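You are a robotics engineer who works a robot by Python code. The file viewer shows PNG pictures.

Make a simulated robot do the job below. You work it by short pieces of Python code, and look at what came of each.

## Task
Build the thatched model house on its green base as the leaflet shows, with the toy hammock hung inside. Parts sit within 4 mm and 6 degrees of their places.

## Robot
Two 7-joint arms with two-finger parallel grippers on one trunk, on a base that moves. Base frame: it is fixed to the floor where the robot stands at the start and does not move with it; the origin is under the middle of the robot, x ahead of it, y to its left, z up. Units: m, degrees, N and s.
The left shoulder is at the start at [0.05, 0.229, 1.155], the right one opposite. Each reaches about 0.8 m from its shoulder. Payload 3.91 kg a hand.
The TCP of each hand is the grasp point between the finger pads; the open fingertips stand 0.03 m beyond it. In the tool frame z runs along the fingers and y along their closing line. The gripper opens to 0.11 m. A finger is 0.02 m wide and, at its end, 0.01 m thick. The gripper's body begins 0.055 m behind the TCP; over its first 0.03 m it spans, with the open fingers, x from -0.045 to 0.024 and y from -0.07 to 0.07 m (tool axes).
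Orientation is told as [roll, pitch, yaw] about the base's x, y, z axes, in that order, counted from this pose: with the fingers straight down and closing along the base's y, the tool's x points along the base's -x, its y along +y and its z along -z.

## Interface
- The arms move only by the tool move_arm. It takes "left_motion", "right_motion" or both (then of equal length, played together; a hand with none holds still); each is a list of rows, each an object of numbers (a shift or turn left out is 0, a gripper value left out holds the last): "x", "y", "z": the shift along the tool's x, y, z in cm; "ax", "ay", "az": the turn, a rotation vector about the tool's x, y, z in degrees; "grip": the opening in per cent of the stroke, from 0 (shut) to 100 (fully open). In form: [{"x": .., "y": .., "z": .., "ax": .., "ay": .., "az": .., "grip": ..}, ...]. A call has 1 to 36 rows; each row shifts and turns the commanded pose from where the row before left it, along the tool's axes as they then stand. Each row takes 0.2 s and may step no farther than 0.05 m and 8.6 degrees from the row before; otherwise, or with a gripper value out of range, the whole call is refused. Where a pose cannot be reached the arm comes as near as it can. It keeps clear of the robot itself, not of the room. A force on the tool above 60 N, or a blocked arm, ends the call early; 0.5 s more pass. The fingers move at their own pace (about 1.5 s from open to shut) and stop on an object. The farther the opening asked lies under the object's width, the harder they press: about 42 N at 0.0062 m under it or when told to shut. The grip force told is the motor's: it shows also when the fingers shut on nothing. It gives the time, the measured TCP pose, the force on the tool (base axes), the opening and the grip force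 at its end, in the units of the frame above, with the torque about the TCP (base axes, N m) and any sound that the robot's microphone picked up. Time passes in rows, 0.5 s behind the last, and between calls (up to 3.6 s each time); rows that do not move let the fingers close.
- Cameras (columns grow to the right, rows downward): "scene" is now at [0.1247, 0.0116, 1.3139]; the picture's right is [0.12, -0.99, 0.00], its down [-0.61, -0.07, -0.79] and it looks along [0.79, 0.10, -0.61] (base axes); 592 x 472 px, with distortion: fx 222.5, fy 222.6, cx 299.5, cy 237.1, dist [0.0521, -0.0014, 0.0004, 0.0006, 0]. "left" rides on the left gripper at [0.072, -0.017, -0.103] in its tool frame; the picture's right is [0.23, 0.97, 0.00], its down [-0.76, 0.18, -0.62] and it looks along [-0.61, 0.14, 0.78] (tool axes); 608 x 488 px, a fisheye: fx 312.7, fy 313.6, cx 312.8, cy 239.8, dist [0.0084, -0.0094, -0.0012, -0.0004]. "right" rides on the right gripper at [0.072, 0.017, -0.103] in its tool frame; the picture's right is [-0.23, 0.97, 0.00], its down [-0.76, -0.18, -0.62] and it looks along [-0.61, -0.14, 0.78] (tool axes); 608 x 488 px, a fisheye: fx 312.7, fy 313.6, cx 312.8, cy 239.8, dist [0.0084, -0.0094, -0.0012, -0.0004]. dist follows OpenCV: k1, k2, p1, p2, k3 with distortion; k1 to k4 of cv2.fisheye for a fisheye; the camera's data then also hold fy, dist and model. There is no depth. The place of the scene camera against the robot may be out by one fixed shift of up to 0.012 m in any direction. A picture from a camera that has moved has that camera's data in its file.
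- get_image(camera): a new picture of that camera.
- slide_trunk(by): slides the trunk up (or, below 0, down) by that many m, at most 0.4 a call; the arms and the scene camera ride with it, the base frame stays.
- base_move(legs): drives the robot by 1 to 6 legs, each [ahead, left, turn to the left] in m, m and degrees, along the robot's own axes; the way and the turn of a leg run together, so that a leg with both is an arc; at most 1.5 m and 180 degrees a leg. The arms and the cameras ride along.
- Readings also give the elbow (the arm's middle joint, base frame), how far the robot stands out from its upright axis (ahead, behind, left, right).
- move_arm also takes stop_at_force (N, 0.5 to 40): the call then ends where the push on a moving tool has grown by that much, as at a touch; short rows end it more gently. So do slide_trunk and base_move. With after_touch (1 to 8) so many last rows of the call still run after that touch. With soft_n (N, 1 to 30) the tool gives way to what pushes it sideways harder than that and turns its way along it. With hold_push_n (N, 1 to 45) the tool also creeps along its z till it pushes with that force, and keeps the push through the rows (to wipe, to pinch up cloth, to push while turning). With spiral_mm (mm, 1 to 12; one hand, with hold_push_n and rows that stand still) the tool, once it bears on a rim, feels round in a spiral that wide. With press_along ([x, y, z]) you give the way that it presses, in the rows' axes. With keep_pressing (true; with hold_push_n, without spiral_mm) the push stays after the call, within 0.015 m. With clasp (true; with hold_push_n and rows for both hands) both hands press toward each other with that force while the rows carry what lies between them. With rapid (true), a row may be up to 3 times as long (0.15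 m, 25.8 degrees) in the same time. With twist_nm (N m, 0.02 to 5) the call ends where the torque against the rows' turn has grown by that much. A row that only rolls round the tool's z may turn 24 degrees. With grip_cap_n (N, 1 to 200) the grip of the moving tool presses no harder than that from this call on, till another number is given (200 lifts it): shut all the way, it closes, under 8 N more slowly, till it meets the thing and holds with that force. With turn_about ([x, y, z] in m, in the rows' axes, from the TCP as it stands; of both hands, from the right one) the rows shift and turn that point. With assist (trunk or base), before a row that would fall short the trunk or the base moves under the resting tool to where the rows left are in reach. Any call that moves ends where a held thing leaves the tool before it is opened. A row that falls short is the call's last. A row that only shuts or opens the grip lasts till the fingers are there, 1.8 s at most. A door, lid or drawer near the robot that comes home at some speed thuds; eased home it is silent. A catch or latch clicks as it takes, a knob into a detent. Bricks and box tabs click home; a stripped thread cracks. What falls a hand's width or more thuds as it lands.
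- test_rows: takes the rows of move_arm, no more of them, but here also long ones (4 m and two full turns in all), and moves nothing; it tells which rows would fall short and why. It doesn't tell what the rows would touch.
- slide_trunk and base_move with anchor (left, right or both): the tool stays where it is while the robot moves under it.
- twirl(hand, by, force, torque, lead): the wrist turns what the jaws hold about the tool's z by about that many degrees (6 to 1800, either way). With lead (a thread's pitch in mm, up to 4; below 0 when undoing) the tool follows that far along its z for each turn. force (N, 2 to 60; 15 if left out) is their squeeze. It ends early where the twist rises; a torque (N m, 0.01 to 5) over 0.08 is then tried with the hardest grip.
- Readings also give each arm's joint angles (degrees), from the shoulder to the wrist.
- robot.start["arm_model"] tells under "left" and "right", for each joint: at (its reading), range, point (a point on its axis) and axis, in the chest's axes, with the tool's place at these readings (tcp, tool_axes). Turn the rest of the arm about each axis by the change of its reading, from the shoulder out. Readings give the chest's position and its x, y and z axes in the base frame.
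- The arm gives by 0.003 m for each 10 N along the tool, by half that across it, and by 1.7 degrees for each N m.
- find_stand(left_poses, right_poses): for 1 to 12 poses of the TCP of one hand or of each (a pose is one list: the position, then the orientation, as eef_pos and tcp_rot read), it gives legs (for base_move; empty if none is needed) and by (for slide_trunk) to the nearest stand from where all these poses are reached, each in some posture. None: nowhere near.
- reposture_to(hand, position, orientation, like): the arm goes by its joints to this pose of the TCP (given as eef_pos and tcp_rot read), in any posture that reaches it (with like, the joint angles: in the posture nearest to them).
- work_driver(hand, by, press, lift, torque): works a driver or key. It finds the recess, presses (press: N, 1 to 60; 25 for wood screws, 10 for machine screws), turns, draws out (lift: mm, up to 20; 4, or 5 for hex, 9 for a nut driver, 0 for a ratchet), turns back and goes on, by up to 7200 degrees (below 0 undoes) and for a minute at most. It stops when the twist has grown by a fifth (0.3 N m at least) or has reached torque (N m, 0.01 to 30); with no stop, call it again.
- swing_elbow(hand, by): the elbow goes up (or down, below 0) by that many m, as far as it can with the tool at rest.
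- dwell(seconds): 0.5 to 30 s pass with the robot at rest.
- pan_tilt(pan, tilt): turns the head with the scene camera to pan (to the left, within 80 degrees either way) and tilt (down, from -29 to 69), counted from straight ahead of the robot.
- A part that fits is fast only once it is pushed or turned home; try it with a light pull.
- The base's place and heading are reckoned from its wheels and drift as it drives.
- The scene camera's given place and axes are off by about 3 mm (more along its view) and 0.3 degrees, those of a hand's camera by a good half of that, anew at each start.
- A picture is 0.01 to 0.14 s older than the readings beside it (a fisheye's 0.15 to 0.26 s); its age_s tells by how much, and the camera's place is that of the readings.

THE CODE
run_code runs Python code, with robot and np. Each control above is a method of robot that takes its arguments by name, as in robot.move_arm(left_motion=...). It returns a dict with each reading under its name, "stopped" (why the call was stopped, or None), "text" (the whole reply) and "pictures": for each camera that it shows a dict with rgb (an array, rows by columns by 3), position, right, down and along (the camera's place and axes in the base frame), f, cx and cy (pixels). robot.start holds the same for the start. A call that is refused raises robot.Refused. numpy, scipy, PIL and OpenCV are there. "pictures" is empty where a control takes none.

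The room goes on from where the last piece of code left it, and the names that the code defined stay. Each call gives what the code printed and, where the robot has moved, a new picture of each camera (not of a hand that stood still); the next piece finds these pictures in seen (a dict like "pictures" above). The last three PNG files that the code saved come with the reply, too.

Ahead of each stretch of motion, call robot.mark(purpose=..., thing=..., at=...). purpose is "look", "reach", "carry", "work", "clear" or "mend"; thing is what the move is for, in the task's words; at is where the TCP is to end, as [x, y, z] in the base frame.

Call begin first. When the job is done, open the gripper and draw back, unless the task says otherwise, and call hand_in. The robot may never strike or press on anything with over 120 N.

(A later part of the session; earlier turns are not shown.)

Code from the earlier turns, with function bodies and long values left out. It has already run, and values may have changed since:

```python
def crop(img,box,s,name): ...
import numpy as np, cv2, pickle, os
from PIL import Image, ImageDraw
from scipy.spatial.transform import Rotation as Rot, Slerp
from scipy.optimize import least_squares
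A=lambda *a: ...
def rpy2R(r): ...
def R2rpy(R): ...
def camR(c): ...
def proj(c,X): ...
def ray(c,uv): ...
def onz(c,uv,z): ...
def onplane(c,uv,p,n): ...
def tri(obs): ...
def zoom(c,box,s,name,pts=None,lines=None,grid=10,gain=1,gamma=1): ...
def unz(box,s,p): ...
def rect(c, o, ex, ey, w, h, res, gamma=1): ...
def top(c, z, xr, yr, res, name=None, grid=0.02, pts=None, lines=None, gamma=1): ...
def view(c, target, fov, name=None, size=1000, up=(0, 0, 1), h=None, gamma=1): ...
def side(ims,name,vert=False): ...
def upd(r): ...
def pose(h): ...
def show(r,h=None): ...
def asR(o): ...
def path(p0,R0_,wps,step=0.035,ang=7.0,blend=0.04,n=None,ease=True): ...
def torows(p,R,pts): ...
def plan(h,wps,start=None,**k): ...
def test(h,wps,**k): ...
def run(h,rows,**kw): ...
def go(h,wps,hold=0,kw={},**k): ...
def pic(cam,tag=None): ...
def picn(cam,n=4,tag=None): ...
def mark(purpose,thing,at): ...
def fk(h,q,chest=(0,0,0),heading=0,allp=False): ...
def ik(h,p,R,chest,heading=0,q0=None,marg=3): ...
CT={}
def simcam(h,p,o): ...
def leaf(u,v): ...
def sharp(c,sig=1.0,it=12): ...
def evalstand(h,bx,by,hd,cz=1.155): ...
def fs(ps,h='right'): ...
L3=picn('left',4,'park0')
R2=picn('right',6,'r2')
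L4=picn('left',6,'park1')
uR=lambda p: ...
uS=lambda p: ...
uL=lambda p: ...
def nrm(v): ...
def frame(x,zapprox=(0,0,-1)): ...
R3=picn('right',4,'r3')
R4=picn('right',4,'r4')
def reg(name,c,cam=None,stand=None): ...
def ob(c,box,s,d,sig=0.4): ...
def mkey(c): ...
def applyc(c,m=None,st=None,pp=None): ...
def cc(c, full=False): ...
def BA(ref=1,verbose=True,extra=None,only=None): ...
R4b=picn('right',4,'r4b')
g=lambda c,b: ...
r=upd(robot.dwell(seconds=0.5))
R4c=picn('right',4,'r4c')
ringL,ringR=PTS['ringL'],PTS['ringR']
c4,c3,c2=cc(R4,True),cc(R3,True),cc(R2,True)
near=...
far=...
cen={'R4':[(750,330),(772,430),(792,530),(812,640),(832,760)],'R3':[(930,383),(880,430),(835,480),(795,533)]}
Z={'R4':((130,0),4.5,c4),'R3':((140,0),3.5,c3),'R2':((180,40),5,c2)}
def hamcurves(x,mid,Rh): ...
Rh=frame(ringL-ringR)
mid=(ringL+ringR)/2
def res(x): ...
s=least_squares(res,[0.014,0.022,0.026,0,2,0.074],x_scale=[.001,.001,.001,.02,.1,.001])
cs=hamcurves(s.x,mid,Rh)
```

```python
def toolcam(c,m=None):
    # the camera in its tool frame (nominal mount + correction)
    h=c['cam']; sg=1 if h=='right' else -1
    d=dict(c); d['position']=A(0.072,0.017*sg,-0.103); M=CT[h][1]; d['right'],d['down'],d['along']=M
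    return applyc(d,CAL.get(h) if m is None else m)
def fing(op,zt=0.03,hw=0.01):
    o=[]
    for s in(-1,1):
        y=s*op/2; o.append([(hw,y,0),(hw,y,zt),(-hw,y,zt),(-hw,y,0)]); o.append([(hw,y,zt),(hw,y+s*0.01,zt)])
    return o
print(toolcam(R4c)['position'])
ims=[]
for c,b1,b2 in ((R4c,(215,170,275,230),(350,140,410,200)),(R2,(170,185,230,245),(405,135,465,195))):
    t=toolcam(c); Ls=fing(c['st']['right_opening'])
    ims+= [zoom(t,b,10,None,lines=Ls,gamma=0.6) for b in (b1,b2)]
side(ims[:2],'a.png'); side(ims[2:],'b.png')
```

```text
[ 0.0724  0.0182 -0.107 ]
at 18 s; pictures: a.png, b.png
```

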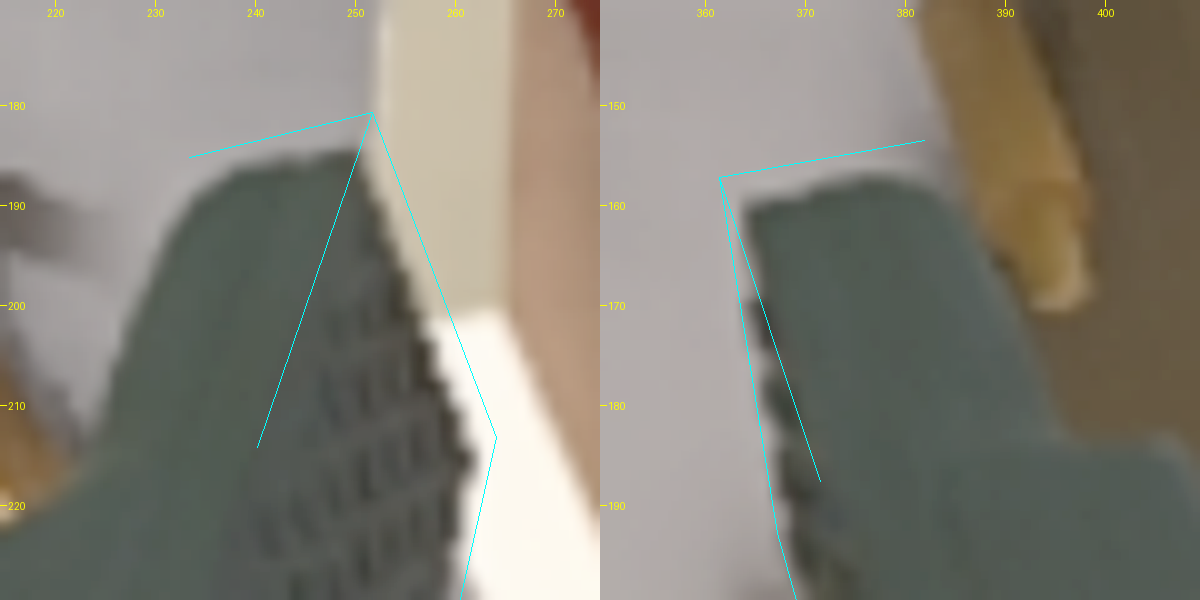

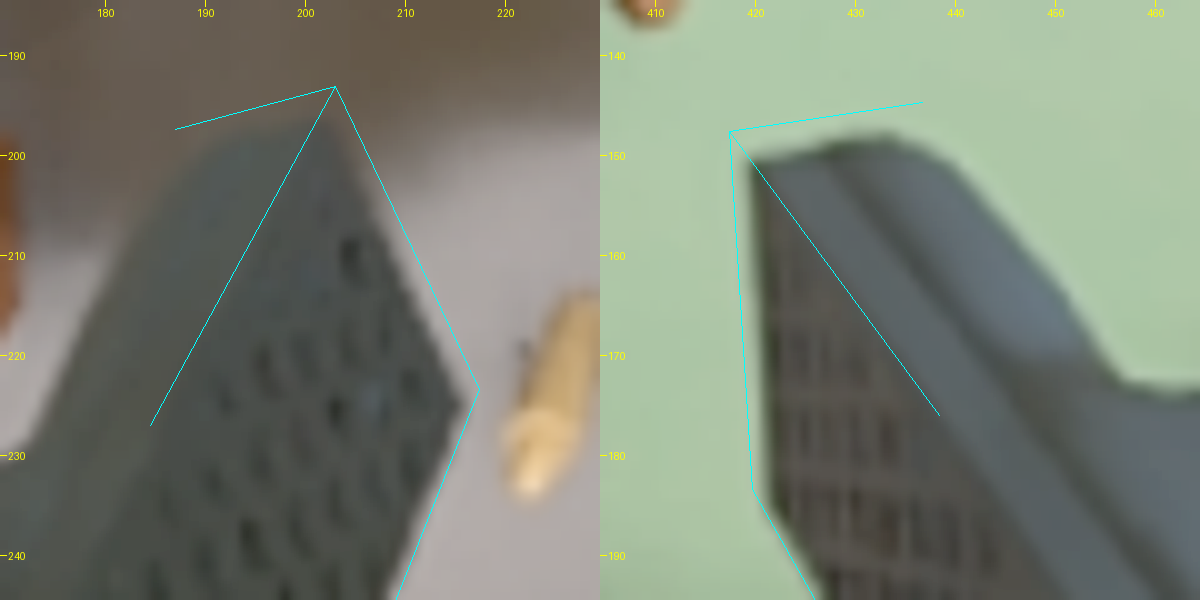

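```python
FOB=[((0.01,-0.0274,0.03),unz((215,170),10,(363,150))),((-0.01,-0.0274,0.03),unz((215,170),10,(477,461))),((0.01,0.0274,0.03),unz((350,140),10,(142,205))),
((0.01,-0.05515,0.03),unz((170,185),10,(318,117))),((-0.01,-0.05515,0.03),unz((170,185),10,(462,404))),((0.01,0.05515,0.03),unz((405,135),10,(148,160))),((-0.01,0.05515,0.03),unz((405,135),10,(170,500)))]
FX=A([f[0] for f in FOB]); FU=A([f[1] for f in FOB])
print(proj(toolcam(R4c,np.zeros(6)),FX)-FU)
s_=least_squares(lambda m:np.r_[(proj(toolcam(R4c,m*1e-3),FX)-FU).ravel()/0.4,m/A(1.5,1.5,1.5,3,3,3)],np.zeros(6)); print(s_.x,s_.fun[:14]*.4)
src=open('lib3.py').read()
src=src.replace("blocks['p'+n]=np.r_[[0.0004]*3,[0.0015]*3]","blocks['p'+n]=np.r_[[0.0005]*3,[0.0017]*3]*c.get('loose',1)")
src=src.replace("        if extra: out","        if 'right' in idx: out.append((proj(toolcam(R4c,y[idx['right']]),FX)-FU).ravel()/0.8)\n        if extra: out")
open('lib3.py','w').write(src); exec(src)
R3['loose']=4; L3['loose']=4; R4['loose']=1.5
BA()
for k in ('ringL','ringR','mat_nl','c_near_r','peg_r_top','peg_l_top','h_near_r','w1_fl','post1'): print(k,PTS[k])
print(toolcam(R4c)['position'])
```

```text
[[ 1.9724 -2.2633]
 [ 3.1879 -0.1967]
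 [ 1.5832 -1.6586]
 [ 1.516  -1.3223]
 [ 1.9308  0.7865]
 [ 3.1861 -1.9065]
 [ 2.9417  0.5674]]
[ 0.7908 -0.6828 -1.0333  2.5766 -2.7996  0.481 ] [-0.0943 -1.3092  1.1128  0.4509 -1.2149 -0.5009 -0.1341 -0.5239  0.2412  1.3039  0.2208 -0.7302  0.024   1.4782]
left [-0.7 -1.8  0.6 -0.2 -0.7  1.2] +- [1.1 1.1 1.  2.1 2.  2.5]
st0 [3.4 1.8 7.5] +- [1.2 1.3 3.5]
right [ 1.  -0.1 -1.2 -1.3 -1.2 -0.5] +- [0.4 0.4 0.5 2.2 2.1 1.8]
scene1 [ 5.6  1.2  3.5 -1.   0.2  2.8] +- [2.9 2.9 2.  4.8 4.7 2.9]
L0 rms 0.66 own [-0.  -0.1 -0.2 -0.4 -0.3 -0.5] [('rack_nl', 1.8), ('c_near_r', 1.1), ('post4', 1.2)]
L3 rms 1.22 own [ 0.   1.6 -0.9  2.7  2.   9.7] [('w1_fr', 1.5), ('w2_nl', 2.7), ('w2_fr', 2.1), ('w2_nr', 1.1), ('w1_nl', 1.9)]
L4 rms 0.17 own [ 0.  -0.  -0.  -0.2  0.4  0.3] []
R2 rms 0.40 own [-0.1  0.1  0.1  0.4  0.3 -0.5] []
R3 rms 0.38 own [ 0.7 -2.9  1.3  2.9  3.2 11.4] []
R4 rms 0.30 own [ 0.1  0.4  0.1  0.3 -0.4 -1.2] []
S2 rms 0.52 own [ 0.  -0.  -0.  -0.1 -0.   0.1] [('rack_nl', 1.3)]
ringL [0.6227 0.2704 0.8065]
ringR [0.6361 0.1212 0.8628]
mat_nl [0.4701 0.1677 0.8045]
c_near_r [0.5485 0.2912 0.8148]
peg_r_top [0.6098 0.3926 0.8756]
peg_l_top [0.5482 0.5405 0.8757]
h_near_r [0.5659 0.4089 0.8231]
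w1_fl [0.5933 0.1672 0.8761]
post1 [0.4995 0.1346 0.9316]
[ 0.0725  0.0182 -0.1039]
at 18 s; pictures: none, as the robot has not moved
```

```python
lib4=r'''
G=globals(); G.setdefault('CMD',{}); G.setdefault('DEV',[])
def cmd(h):
    p,R=pose(h)
    if h in CMD:
        q,Q=CMD[h]
        if np.linalg.norm(p-q)<0.004 and Rot.from_matrix(Q@R.T).magnitude()<0.025: return q,Q
        print('(resync',h,((p-q)*1000).round(1),')')
    CMD[h]=(p,R); return p,R
def plan(h,wps,start=None,**k):
    p,R=start or cmd(h); return torows(p,R,path(p,R,wps,**k))
def run(h,rows,**kw):
    p,R=cmd(h)
    r=upd(robot.move_arm(**{h+'_motion':rows},**kw))
    for w in rows:
        p=p+R@A(w.get('x',0),w.get('y',0),w.get('z',0))/100; R=R@Rot.from_rotvec([w.get('ax',0),w.get('ay',0),w.get('az',0)],degrees=True).as_matrix()
    m,M=pose(h); show(r,h)
    d=np.r_[(m-p)*1000,Rot.from_matrix(M@R.T).as_rotvec(degrees=True)]; print('  dev',d.round(2))
    if r['stopped'] or any(k in kw for k in('hold_push_n','soft_n')): CMD[h]=(m,M)
    else: CMD[h]=(p,R); DEV.append(d)
    return r
def shot(cam,name,n=4): return reg(name,picn(cam,n,name))
def tcp_of(c): h=c['cam']; return A(c['st'][h+'_eef_pos']),rpy2R(c['st'][h+'_tcp_rot'])
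def grip(h,g,n=0,**kw): return run(h,[{'grip':g}]+[{}]*n,**kw)
def pct(w): return w/0.11*100
'''
open('lib4.py','w').write(lib4); exec(lib4)
ringL,ringR=PTS['ringL'],PTS['ringR']; Rh=frame(ringL-ringR); mid=(ringL+ringR)/2; print(mid,R2rpy(Rh))
go('right',[(mid-Rh[:,2]*0.035,Rh,46)],hold=1,step=0.03)
R5=shot('right','R5')
c=cc(R5); x=[0.0156,0.0245,0.0272,0,2.04,0.075]
zoom(c,(180,0,460,300),4,'a.png',lines=hamcurves(x,mid,Rh),pts=[ringL,ringR,PTS['w1_fl'],PTS['w1_fr']])
```

```text
[0.6294 0.1958 0.8346] [  0.     -20.583  -84.8868]
right pos [0.629, 0.2083, 0.8676] rot [-0.1, -20.7, -84.7] F [0.3, 0.3, 0.7] T [0.02, 0.01, -0.02] open 0.0508 gf 0.1 q [76.2, 53.0, -91.6, 100.1, -106.3, 99.0, -16.4]
 t 19.7 stopped: None ["right joints allow a turn about the tool's z of: [190.0, -150.0]"]
  dev [ 0.7   0.25  0.21 -0.13  0.08  0.15]
at 20 s; pictures: scene, right, a.png
```

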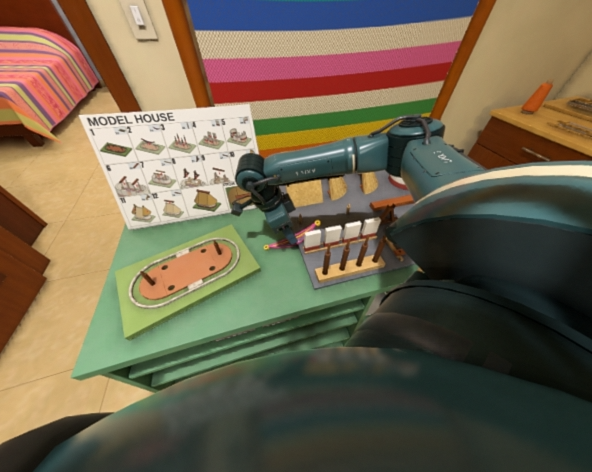

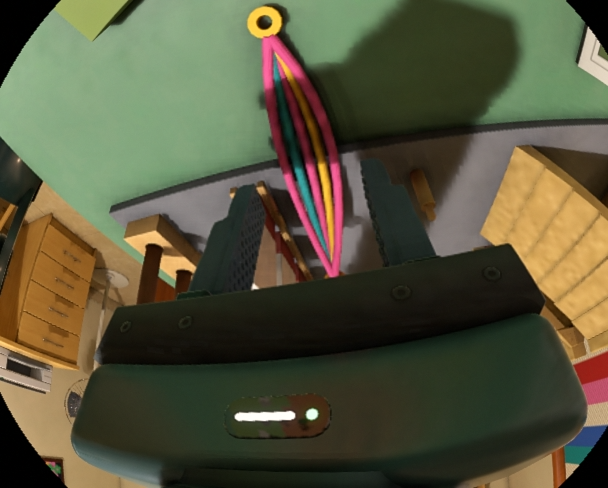

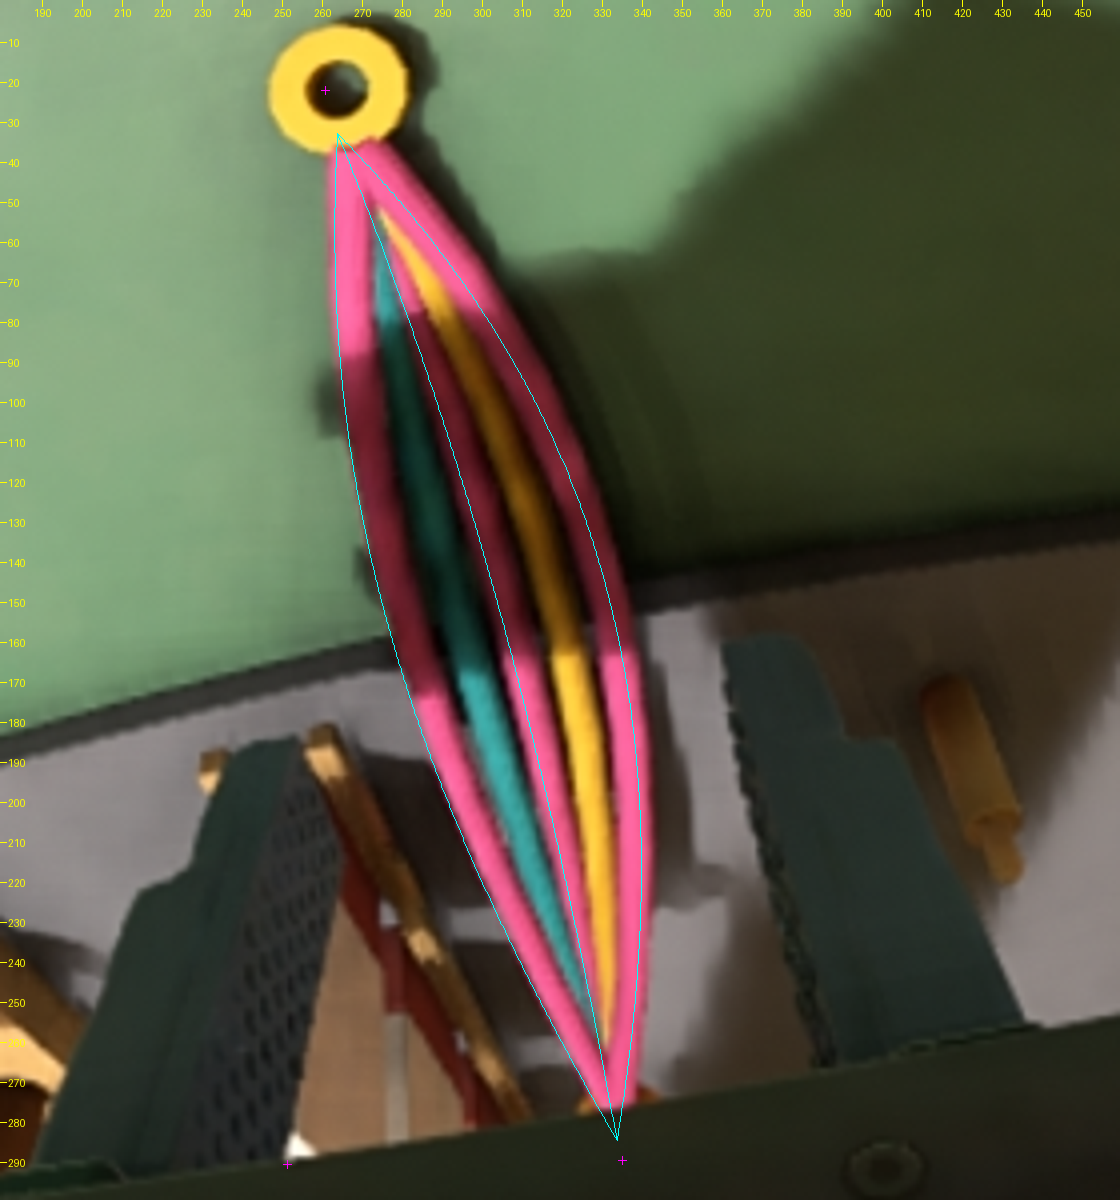

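```python
g0=mid+Rh[:,0]*0.001+Rh[:,1]*0.0005
r=go('right',[(g0,Rh)],step=0.012)
r=grip('right',0,n=1,grip_cap_n=20)
R6=shot('right','R6')
```

```text
right pos [0.629, 0.1964, 0.8348] rot [-0.2, -20.7, -84.6] F [-0.7, 1.1, 5.0] T [-0.07, 0.19, -0.05] open 0.0514 gf 0.9 q [72.9, 53.5, -93.0, 98.4, -108.9, 94.9, -17.3]
 t 20.7 stopped: None ["right joints allow a turn about the tool's z of: [190.0, -150.0]"]
  dev [-0.81 -0.37  0.53 -0.13  0.18  0.22]
right pos [0.6291, 0.1969, 0.8346] rot [-0.1, -20.8, -84.7] F [0.9, 1.5, 2.7] T [0.0, 0.0, 0.02] open 0.0345 gf 20.4 q [72.9, 53.3, -93.0, 98.3, -108.9, 95.1, -17.3]
 t 22.3 stopped: None ["right joints allow a turn about the tool's z of: [190.0, -150.0]"]
  dev [-0.71  0.13  0.33 -0.22  0.07  0.15]
at 22 s; pictures: scene, right
```

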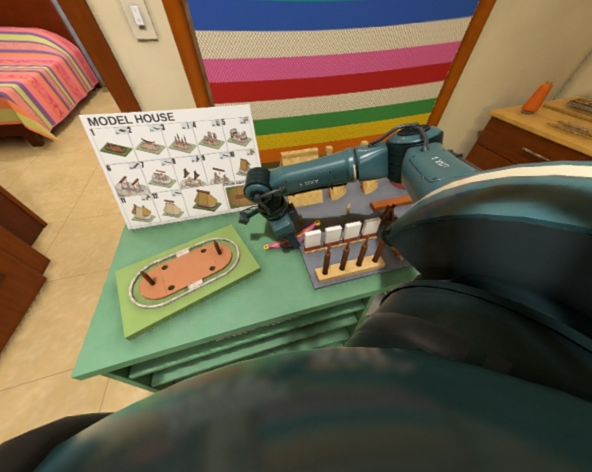

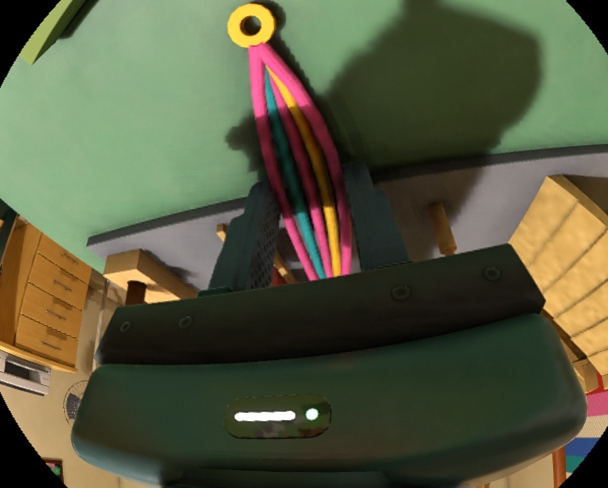

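```python
HC=(PTS['peg_r_top']+PTS['peg_l_top'])/2; du=PTS['peg_l_top']-PTS['peg_r_top']; HY=np.degrees(np.arctan2(-du[0],du[1])); print(HC,HY)
mark('carry','hammock',(HC[0],HC[1],0.872))
go('right',[(g0-Rh[:,2]*0.04+A(0,0,0.05),Rh),((0.605,0.36,0.96),(0,-6,-74)),((HC[0],HC[1],0.945),(0,0,HY-90))],hold=1)
R7=shot('right','R7'); L7=shot('left','L7'); S7=shot('scene','S7')
zoom(R7,(60,0,500,300),3.2,'a.png',grid=20)
```

```text
[0.579  0.4665 0.8756] 22.58754352488027
right pos [0.5799, 0.4663, 0.9451] rot [-0.2, -0.3, -67.4] F [-0.5, -0.2, -1.0] T [0.04, -0.03, 0.04] open 0.0347 gf 20.5 q [81.7, 20.2, -81.9, 79.7, -98.6, 93.9, -23.2]
 t 25.2 stopped: None ["right joints allow a turn about the tool's z of: [200.0, -150.0]"]
  dev [ 0.9  -0.24  0.1  -0.35  0.07  0.01]
at 25 s; pictures: scene, right, a.png
```

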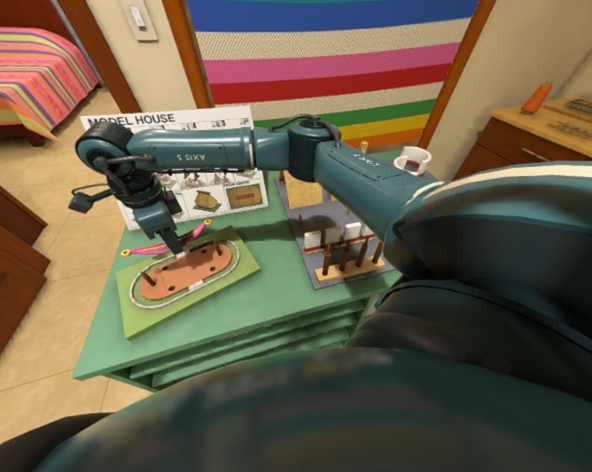

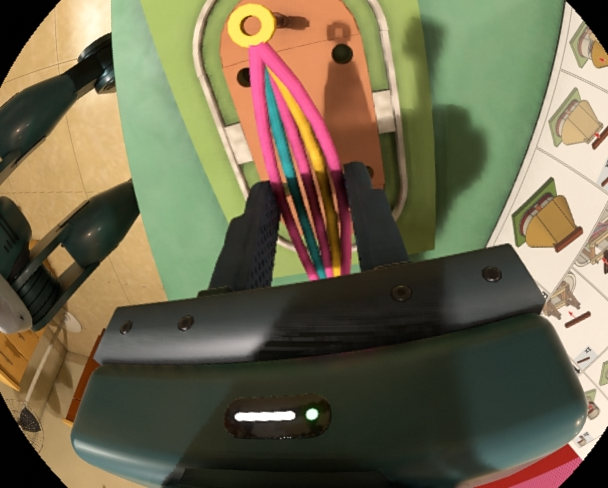

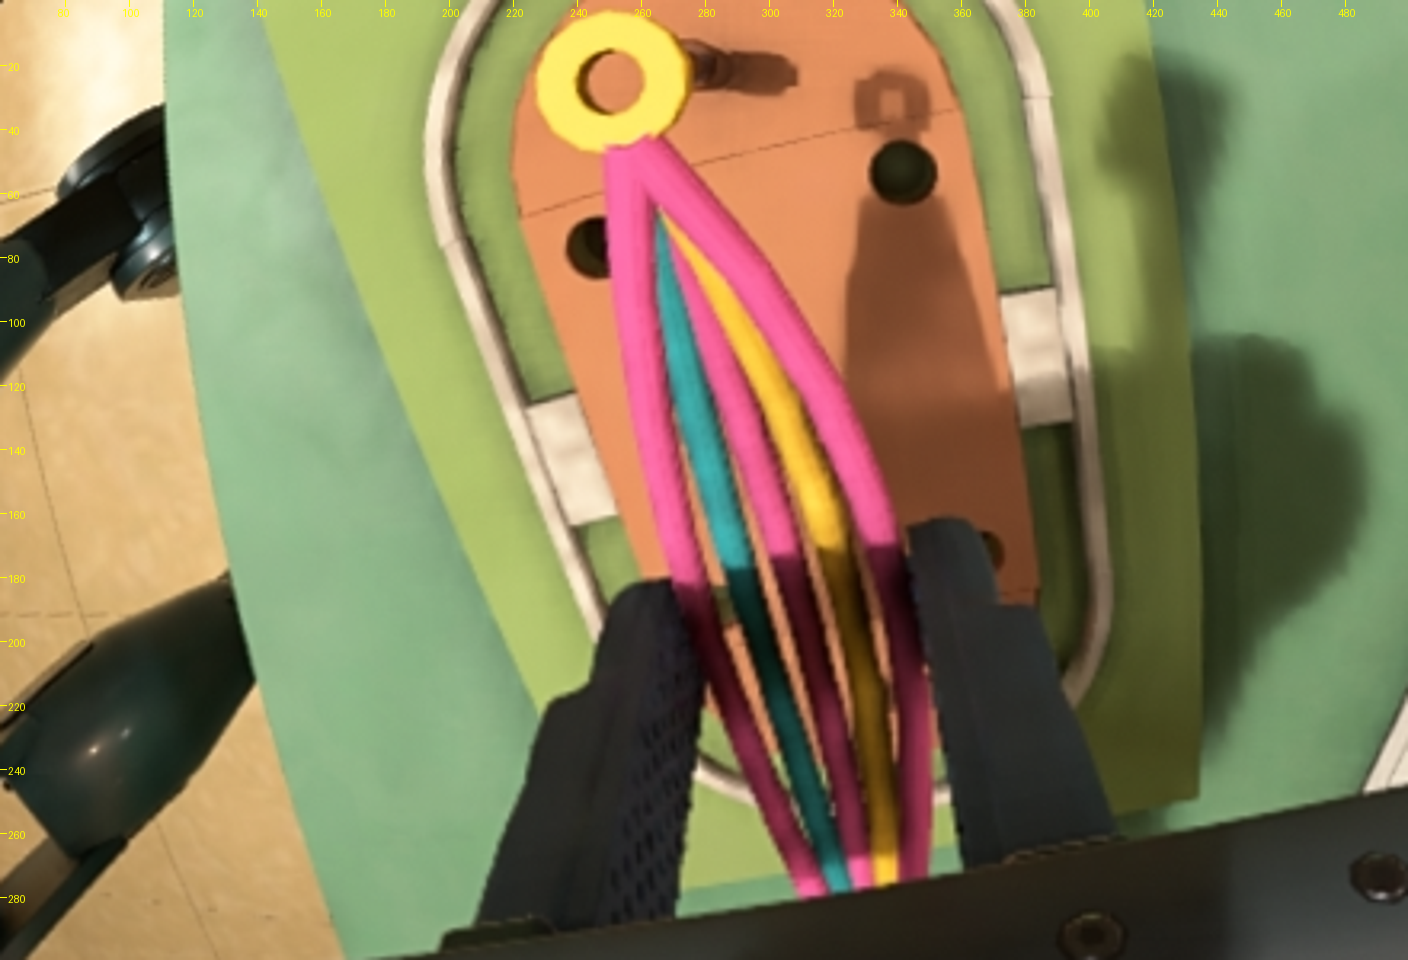

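```python
lib5=r'''
from scipy.ndimage import map_coordinates, gaussian_filter, gaussian_filter1d
def seg(a,b,n=None):
    a,b=A(a),A(b); n=n or max(3,int(np.linalg.norm(b-a)/0.002)); return a+(b-a)*np.linspace(0,1,n)[:,None]
def arc(c,r,a0=0,a1=360,n=24):
    t=np.radians(np.linspace(a0,a1,n)); return A(c)+np.c_[r*np.cos(t),r*np.sin(t),0*t]
def edgefind(c,uv,nr,w,col=None):
    img=c['rgb'].astype(float); t=np.arange(-w-1.5,w+1.51,0.25)
    p=uv[:,None,:]+nr[:,None,:]*t[None,:,None]; tg=np.c_[-nr[:,1],nr[:,0]]
    prof=0
    for k in(-0.7,0,0.7):
        q=p+k*tg[:,None,:]
        prof=prof+np.stack([map_coordinates(img[...,i],[q[...,1],q[...,0]],order=1,mode='nearest') for i in range(3)],-1)/3
    d=gaussian_filter1d(prof,2.0,axis=1,order=1,mode='nearest')*4
    gm=np.linalg.norm(d,axis=2) if col is None else np.maximum(d@nrm(col),0)
    g2=gm*np.exp(-0.5*(t/(1.3*w))**2); g2[:,np.abs(t)>w]=0
    i=np.clip(g2.argmax(1),1,len(t)-2); k=np.arange(len(uv)); a,b,cc_=gm[k,i-1],gm[k,i],gm[k,i+1]
    den=a-2*b+cc_; off=np.where(den<-1e-9,0.5*(a-cc_)/np.minimum(den,-1e-9),0)
    ok=(b>=a)&(b>=cc_)&(np.abs(off)<1)
    return t[i]+off*.25,b,ok
def efit(cams,model,x0,sc,prior=None,ws=(4,2.5,1.5),thr=8,masks=None,verbose=True):
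    """model(x,i)-> list of curves (Nx3) or (curve,col) for camera i; sc: parameter scale; prior: sigmas"""
    x0=A(x0); x=x0.copy(); sc=A(sc)*np.ones(len(x0)); 
    def cv(x,i): return [(k if isinstance(k,tuple) else (k,None)) for k in model(x,i)]
    for w in ws:
        data=[]
        for i,c in enumerate(cams):
            U=[];N=[];K=[]
            for C,col in cv(x,i):
                uv=proj(c,C); tg=np.gradient(uv,axis=0); L=np.linalg.norm(tg,axis=1,keepdims=True); tg/=np.maximum(L,1e-9); nr=np.c_[tg[:,1],-tg[:,0]]
                H,W=c['rgb'].shape[:2]
                ok=(uv[:,0]>3)&(uv[:,0]<W-4)&(uv[:,1]>3)&(uv[:,1]<H-4)
                if c['model']=='fisheye': ok&=np.hypot(uv[:,0]-c['cx'],uv[:,1]-c['cy'])<330
                if masks and masks[i] is not None: ok&=~masks[i][np.clip(uv[:,1].round().astype(int),0,H-1),np.clip(uv[:,0].round().astype(int),0,W-1)]
                t,s,o=edgefind(c,uv,nr,w,col); ok&=o&(s>thr)
                U.append(uv+nr*t[:,None]); N.append(nr); K.append(ok)
            data.append((np.vstack(U),np.vstack(N),np.concatenate(K)))
        def res(y,det=False):
            xx=x0+y*sc; o=[]
            for i,c in enumerate(cams):
                U,N,K=data[i]; X=np.vstack([C for C,_ in cv(xx,i)])[K]
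                o.append(((proj(c,X)-U[K])*N[K]).sum(1) if K.any() else np.zeros(0))
            if det: return o
            if prior is not None: o.append(0.5*(xx-x0)/A(prior))
            return np.concatenate(o)
        s=least_squares(res,(x-x0)/sc,loss='cauchy',f_scale=max(0.4,w/4),diff_step=None,max_nfev=30); x=x0+s.x*sc
    o=res(s.x,True); sd=np.sqrt(np.diag(np.linalg.pinv(s.jac.T@s.jac)))*0.5*sc
    if verbose: print('efit n',[len(e) for e in o],'med|r|',[round(float(np.median(np.abs(e))),2) if len(e) else None for e in o],'inl',[int((np.abs(e)<0.7).sum()) for e in o])
    efit.data=data; efit.sd=sd; efit.res=o
    return x
def T6(p,rv=(0,0,0)):
    return A(p),Rot.from_rotvec(rv).as_matrix()
def xf(Cs,p,R):
    return [((k[0]@R.T+p,k[1]) if isinstance(k,tuple) else A(k)@R.T+p) for k in Cs]
def cur(Cs): return [k[0] if isinstance(k,tuple) else k for k in Cs]
def Rz(d): return Rot.from_euler('z',d,degrees=True).as_matrix()
def polymask(c,polys,grow=2):
    m=np.zeros(c['rgb'].shape[:2],np.uint8)
    for P_ in polys:
        P_=A(P_)
        if P_.shape[1]==3: P_=cv2.convexHull(proj(c,P_).astype(np.float32))[:,0]
        cv2.fillPoly(m,[np.round(P_).astype(np.int32)],1)
    if grow: m=cv2.dilate(m,np.ones((2*grow+1,2*grow+1),np.uint8))
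    return m>0
def boxpts(lo,hi,n=4):
    return np.array(np.meshgrid(*[np.linspace(a,b,n) for a,b in zip(lo,hi)])).reshape(3,-1).T
def gripmask(c,extra=()):
    t=toolcam(c); op=c['st'][c['cam']+'_opening']/2; ps=[]
    for s in(-1,1):
        ps.append(boxpts((-.0105,s*op,0),(.0105,s*(op+.011),.03))); ps.append(boxpts((-.013,s*op,-.055),(.013,s*(op+.018),.008)))
    if c['cam']=='right': ps.append([(90,362),(115,302),(300,275),(520,238),(548,300),(607,400),(607,487),(60,487)])
    else: ps.append([(55,290),(85,235),(300,275),(515,300),(540,370),(570,487),(20,487)])
    return polymask(t,ps+list(extra),2)
def drawfit(c,box,s,name,Cs,i=0,**k):
    U,N,K=efit.data[i]; im=zoom(c,box,s,None,lines=cur(Cs),**k); D=ImageDraw.Draw(im)
    for u,e in zip(U[K],efit.res[i]):
        X,Y=(u[0]-box[0]+.5)*s,(u[1]-box[1]+.5)*s; D.ellipse([X-1.5,Y-1.5,X+1.5,Y+1.5],fill=(255,0,255) if abs(e)<0.7 else (255,0,0))
    if name: im.save(name)
    return im
'''
open('lib5.py','w').write(lib5); exec(lib5)
# house frame: X across (away from the robot), Y along (to the left)
def hrect(c,z,name=None,res=0.00025,W=0.32,Hh=0.21,H=None):
    p,R=H or (A(HC[0],HC[1],0),Rz(HY))
    im=Image.fromarray(rect(c,p*[1,1,0]+R@A(Hh/2,W/2,0)+A(0,0,z),R@A(0,-1,0),R@A(-1,0,0),W,Hh,res)); D=ImageDraw.Draw(im)
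    for y in np.arange(-.15,.151,.01): X=(W/2-y)/res; D.line([X,0,X,6],fill='yellow'); D.text((X-8,7),'%.0f'%(y*1000),fill='yellow')
    for x in np.arange(-.1,.101,.01): Y=(Hh/2-x)/res; D.line([0,Y,6,Y],fill='yellow'); D.text((8,Y-5),'%.0f'%(x*1000),fill='yellow')
    if name: im.save(name)
    return im
hrect(cc(R7),0.823,'a.png'); hrect(cc(L4),0.823,'b.png')
zoom(sharp(L7,1,10),(200,40,420,220),6,'c.png')
```

```text
at 25 s; pictures: a.png, b.png, c.png
```

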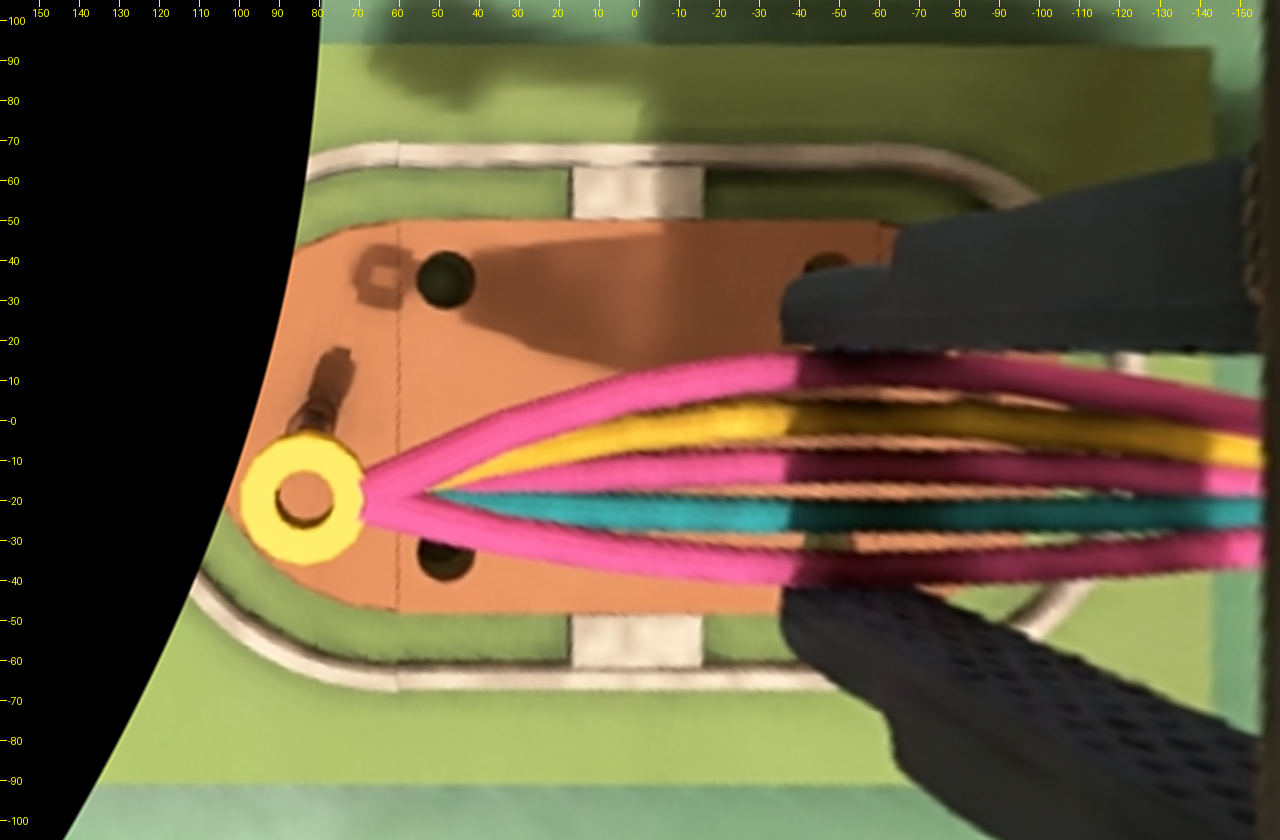

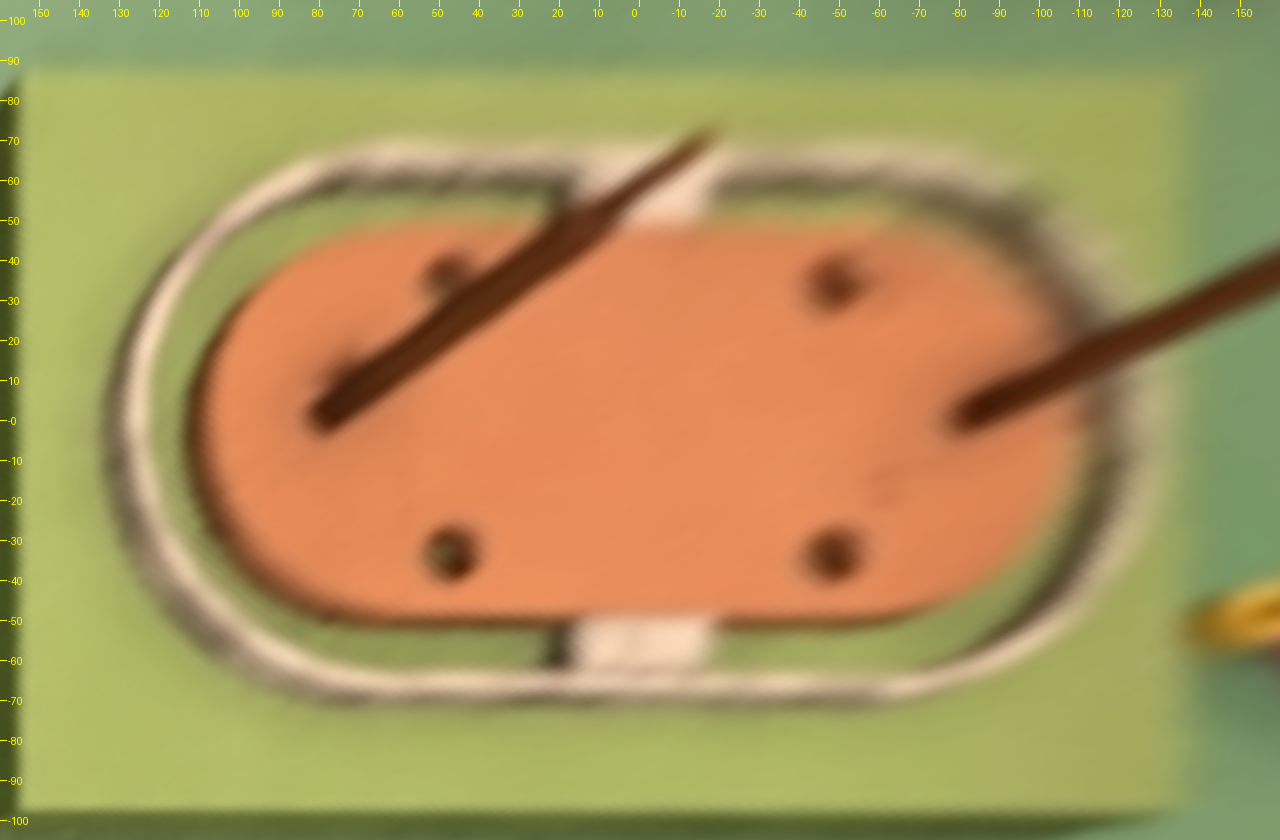

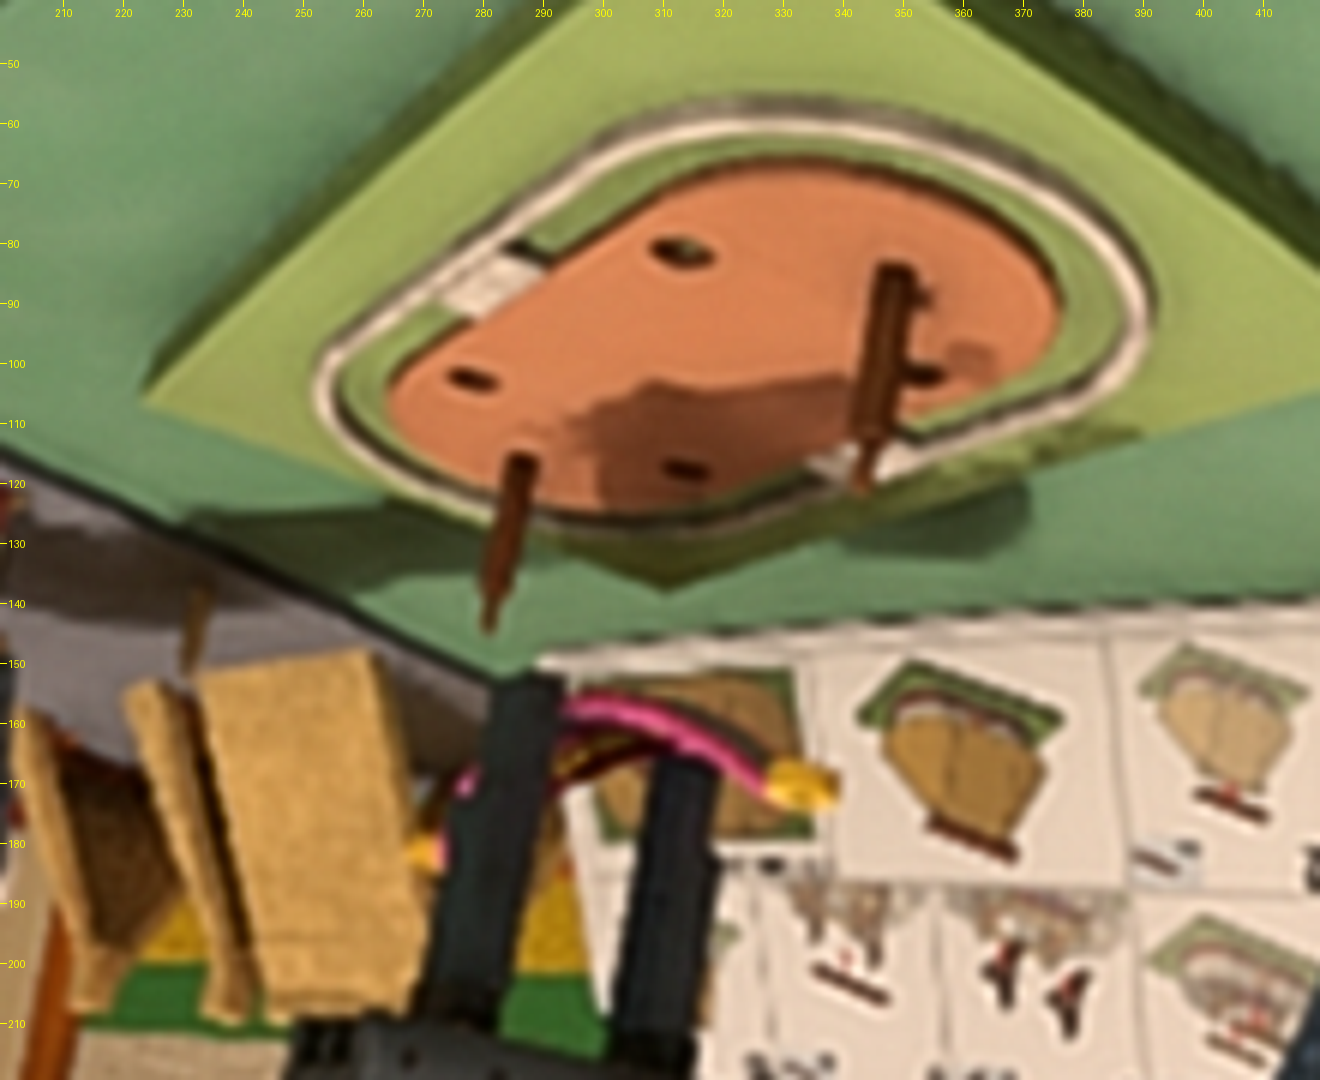

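```python
def house_curves(d=None,parts='frth'):
    rf,ro,th,hx,hy,hr,zr,zb,bw,bl=d if d is not None else HD
    C=[]
    def stad(r,z,gap=0):
        o=[arc((0,.06,z),r,0,180,50),arc((0,-.06,z),r,180,360,50)]
        o+=[seg((r,-.058,z),(r,.058,z),40),seg((-r,.058,z),(-r,-.058,z),40)]
        return o
    if 'f' in parts: C+=stad(rf,0)
    if 'r' in parts: C+=stad(ro,zr)
    if 't' in parts:
        for sx in(-1,1):
            for sy in(-1,1): C.append(seg((sx*.051,sy*th,0),(sx*.061,sy*th,0),6))
    if 'h' in parts:
        for sx in(-1,1):
            for sy in(-1,1): C.append(arc((sx*hx,sy*hy,0),hr,0,350,20))
    if 'b' in parts:
        C+=[seg((bw,-bl,zb),(bw,bl,zb),60),seg((-bw,-bl,zb),(-bw,bl,zb),60),seg((-bw,bl,zb),(bw,bl,zb),40),seg((-bw,-bl,zb),(bw,-bl,zb),40)]
    return C
HD=A(.049,.0685,.0165,.034,.048,.007,0,-.008,.095,.15)
def hsv(c): return cv2.cvtColor(c['rgb'],cv2.COLOR_RGB2HSV).astype(int)
hm7=polymask(R7,[[(225,0),(280,5),(310,20),(352,170),(355,280),(300,280),(255,150),(245,50)]],1)|gripmask(R7)
c7=cc(R7)
def m(x,i): return xf(house_curves(x[4:],'frthb'),x[:3],Rz(x[3]))
x0=np.r_[HC[0]+.001,HC[1],0.823,HY,HD]
x=efit([c7],m,x0,np.r_[[.001]*3,.3,[.001]*10],prior=np.r_[[.003]*3,1,.001,.001,.001,.0001,.0001,.001,.001,.0005,.001,.001],masks=[hm7]); print(x,efit.sd)
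drawfit(c7,(130,0,450,290),4,'a.png',m(x,0),grid=20)
```

```text
efit n [247] med|r| [0.09] inl [245]
[ 0.5794  0.4674  0.8232 22.4974  0.0491  0.0681  0.0162  0.034   0.048   0.0073 -0.0001 -0.0077  0.0956  0.1504] [0.0001 0.0002 0.0006 0.0411 0.0002 0.0003 0.0001 0.0001 0.0001 0.0001 0.0007 0.0007 0.0004 0.0008]
at 25 s; pictures: a.png
```

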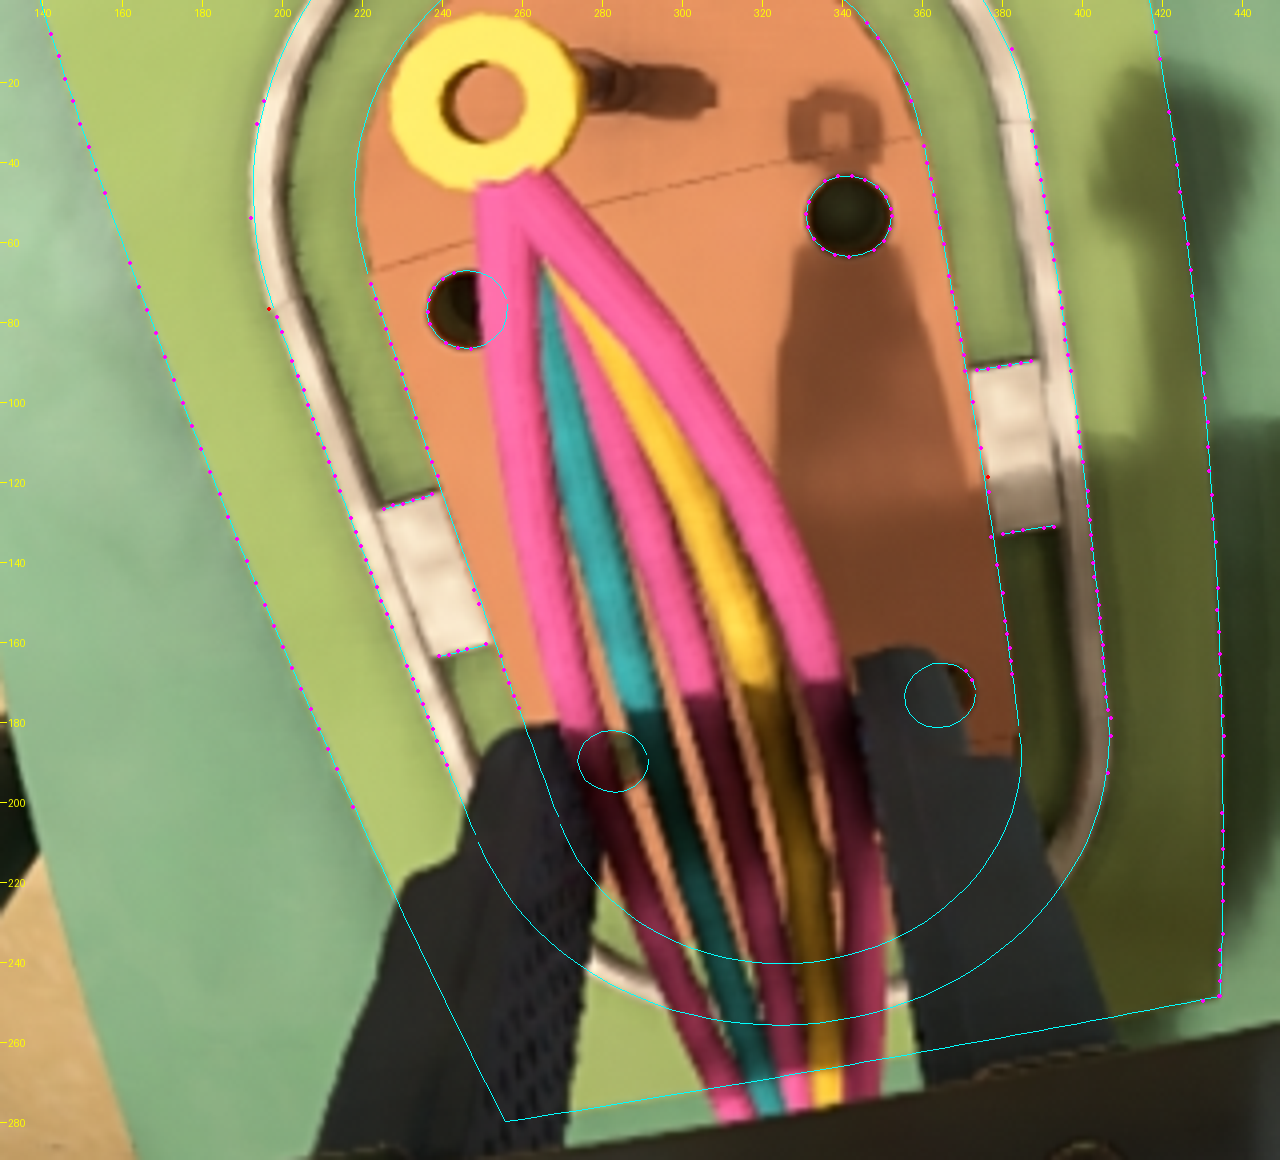

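```python
def tube(C,r,eye):
    t=np.gradient(C,axis=0); n=np.cross(t,C-eye); n/=np.linalg.norm(n,axis=1,keepdims=True); return [C+r*n,C-r*n]
def ham_model(sh,p,R,eye):
    w,sag,ext,L,pw,r,z0,ro,ri,w1=sh; C=[]
    for k in(-2,-1,1,2):
        lim=.88 if abs(k)==2 else .5
        s=np.linspace(-lim,lim,60 if abs(k)==2 else 30); f=1-np.abs(s)**pw
        K=np.c_[s*L,np.sign(k)*(w if abs(k)==2 else w1)*f,z0+(sag+ext*(1-k*k/4))*f]@R.T+p
        C+=tube(K,r,eye)
    for sx in(-1,1):
        C+=xf([arc((sx*.08,0,0),ro,90-90*sx-130,90-90*sx+130,24),arc((sx*.08,0,0),ri,0,345,24)],p,R)
    return C
sh0=A(.0156,.0225,.003,.075,2.04,.0022,.002,.0076,.0035,.0078)
cA,cB,cC=cc(R4c),cc(R5),toolcam(R7)
def rv(x): return Rot.from_rotvec(x).as_matrix()
def m(x,i):
    q=x[10+6*i:16+6*i]; p,R=[(mid,Rh),(mid+Rh[:,1]*.001,Rh),(A(-.001,0,0),np.eye(3))][i]
    return ham_model(x[:10],p+R@q[:3],R@rv(q[3:]),[cA,cB,cC][i]['position'])
x0=np.r_[sh0,np.zeros(18)]
pr=np.r_[.001,.002,.002,.002,.2,.0005,.001,.0005,.0005,.001,[.002,.002,.001,.01,.005,.01]*2,.002,.001,.002,.02,.02,.02]
x=efit([cA,cB,cC],m,x0,pr,prior=pr,masks=[gripmask(R4c),gripmask(R5),gripmask(R7)],ws=(3,2,1.5,1.2)); print(x[:10]); print(x[10:].reshape(3,6)*1000); print(efit.sd[-6:]*1000)
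side([drawfit(cB,(230,0,370,290),4,None,m(x,1),1,grid=20),drawfit(cC,(220,0,370,290),4,None,m(x,2),2,grid=20)],'a.png')
q=x[-6:]; hp=A(-.001,0,0)+q[:3]; hR=rv(q[3:]); print('rings in tool',hp+hR@A(.08,0,0),hp+hR@A(-.08,0,0))
p,R=tcp_of(S7 if False else R7); cS=cc(S7); cL=cc(L7)
rw=[p+R@(hp+hR@A(s*.08,0,0)) for s in(1,-1)]
side([zoom(cS,(115,210,230,290),6,None,pts=rw+[PTS['peg_l_top'],PTS['peg_r_top']]),zoom(cL,(255,105,355,195),6,None,pts=rw+[PTS['peg_l_top'],PTS['peg_r_top']])],'b.png')
```

```text
efit n [265, 223, 214] med|r| [0.16, 0.1, 0.14] inl [261, 223, 213]
[0.0146 0.0265 0.003  0.0736 2.0637 0.0026 0.001  0.0074 0.0033 0.0073]
[[-0.2954 -0.0787  1.0544  6.6143  2.954  -0.9246]
 [-0.0318 -0.4487  4.5664  7.0469 -0.2641  0.9875]
 [-0.1397 -0.3982  0.1446 -6.5889 10.703   5.0301]]
[0.0732 0.1442 0.5975 7.782  7.9731 1.9493]
rings in tool [ 0.0789  0.     -0.0007] [-0.0811 -0.0008  0.001 ]
at 25 s; pictures: a.png, b.png
```

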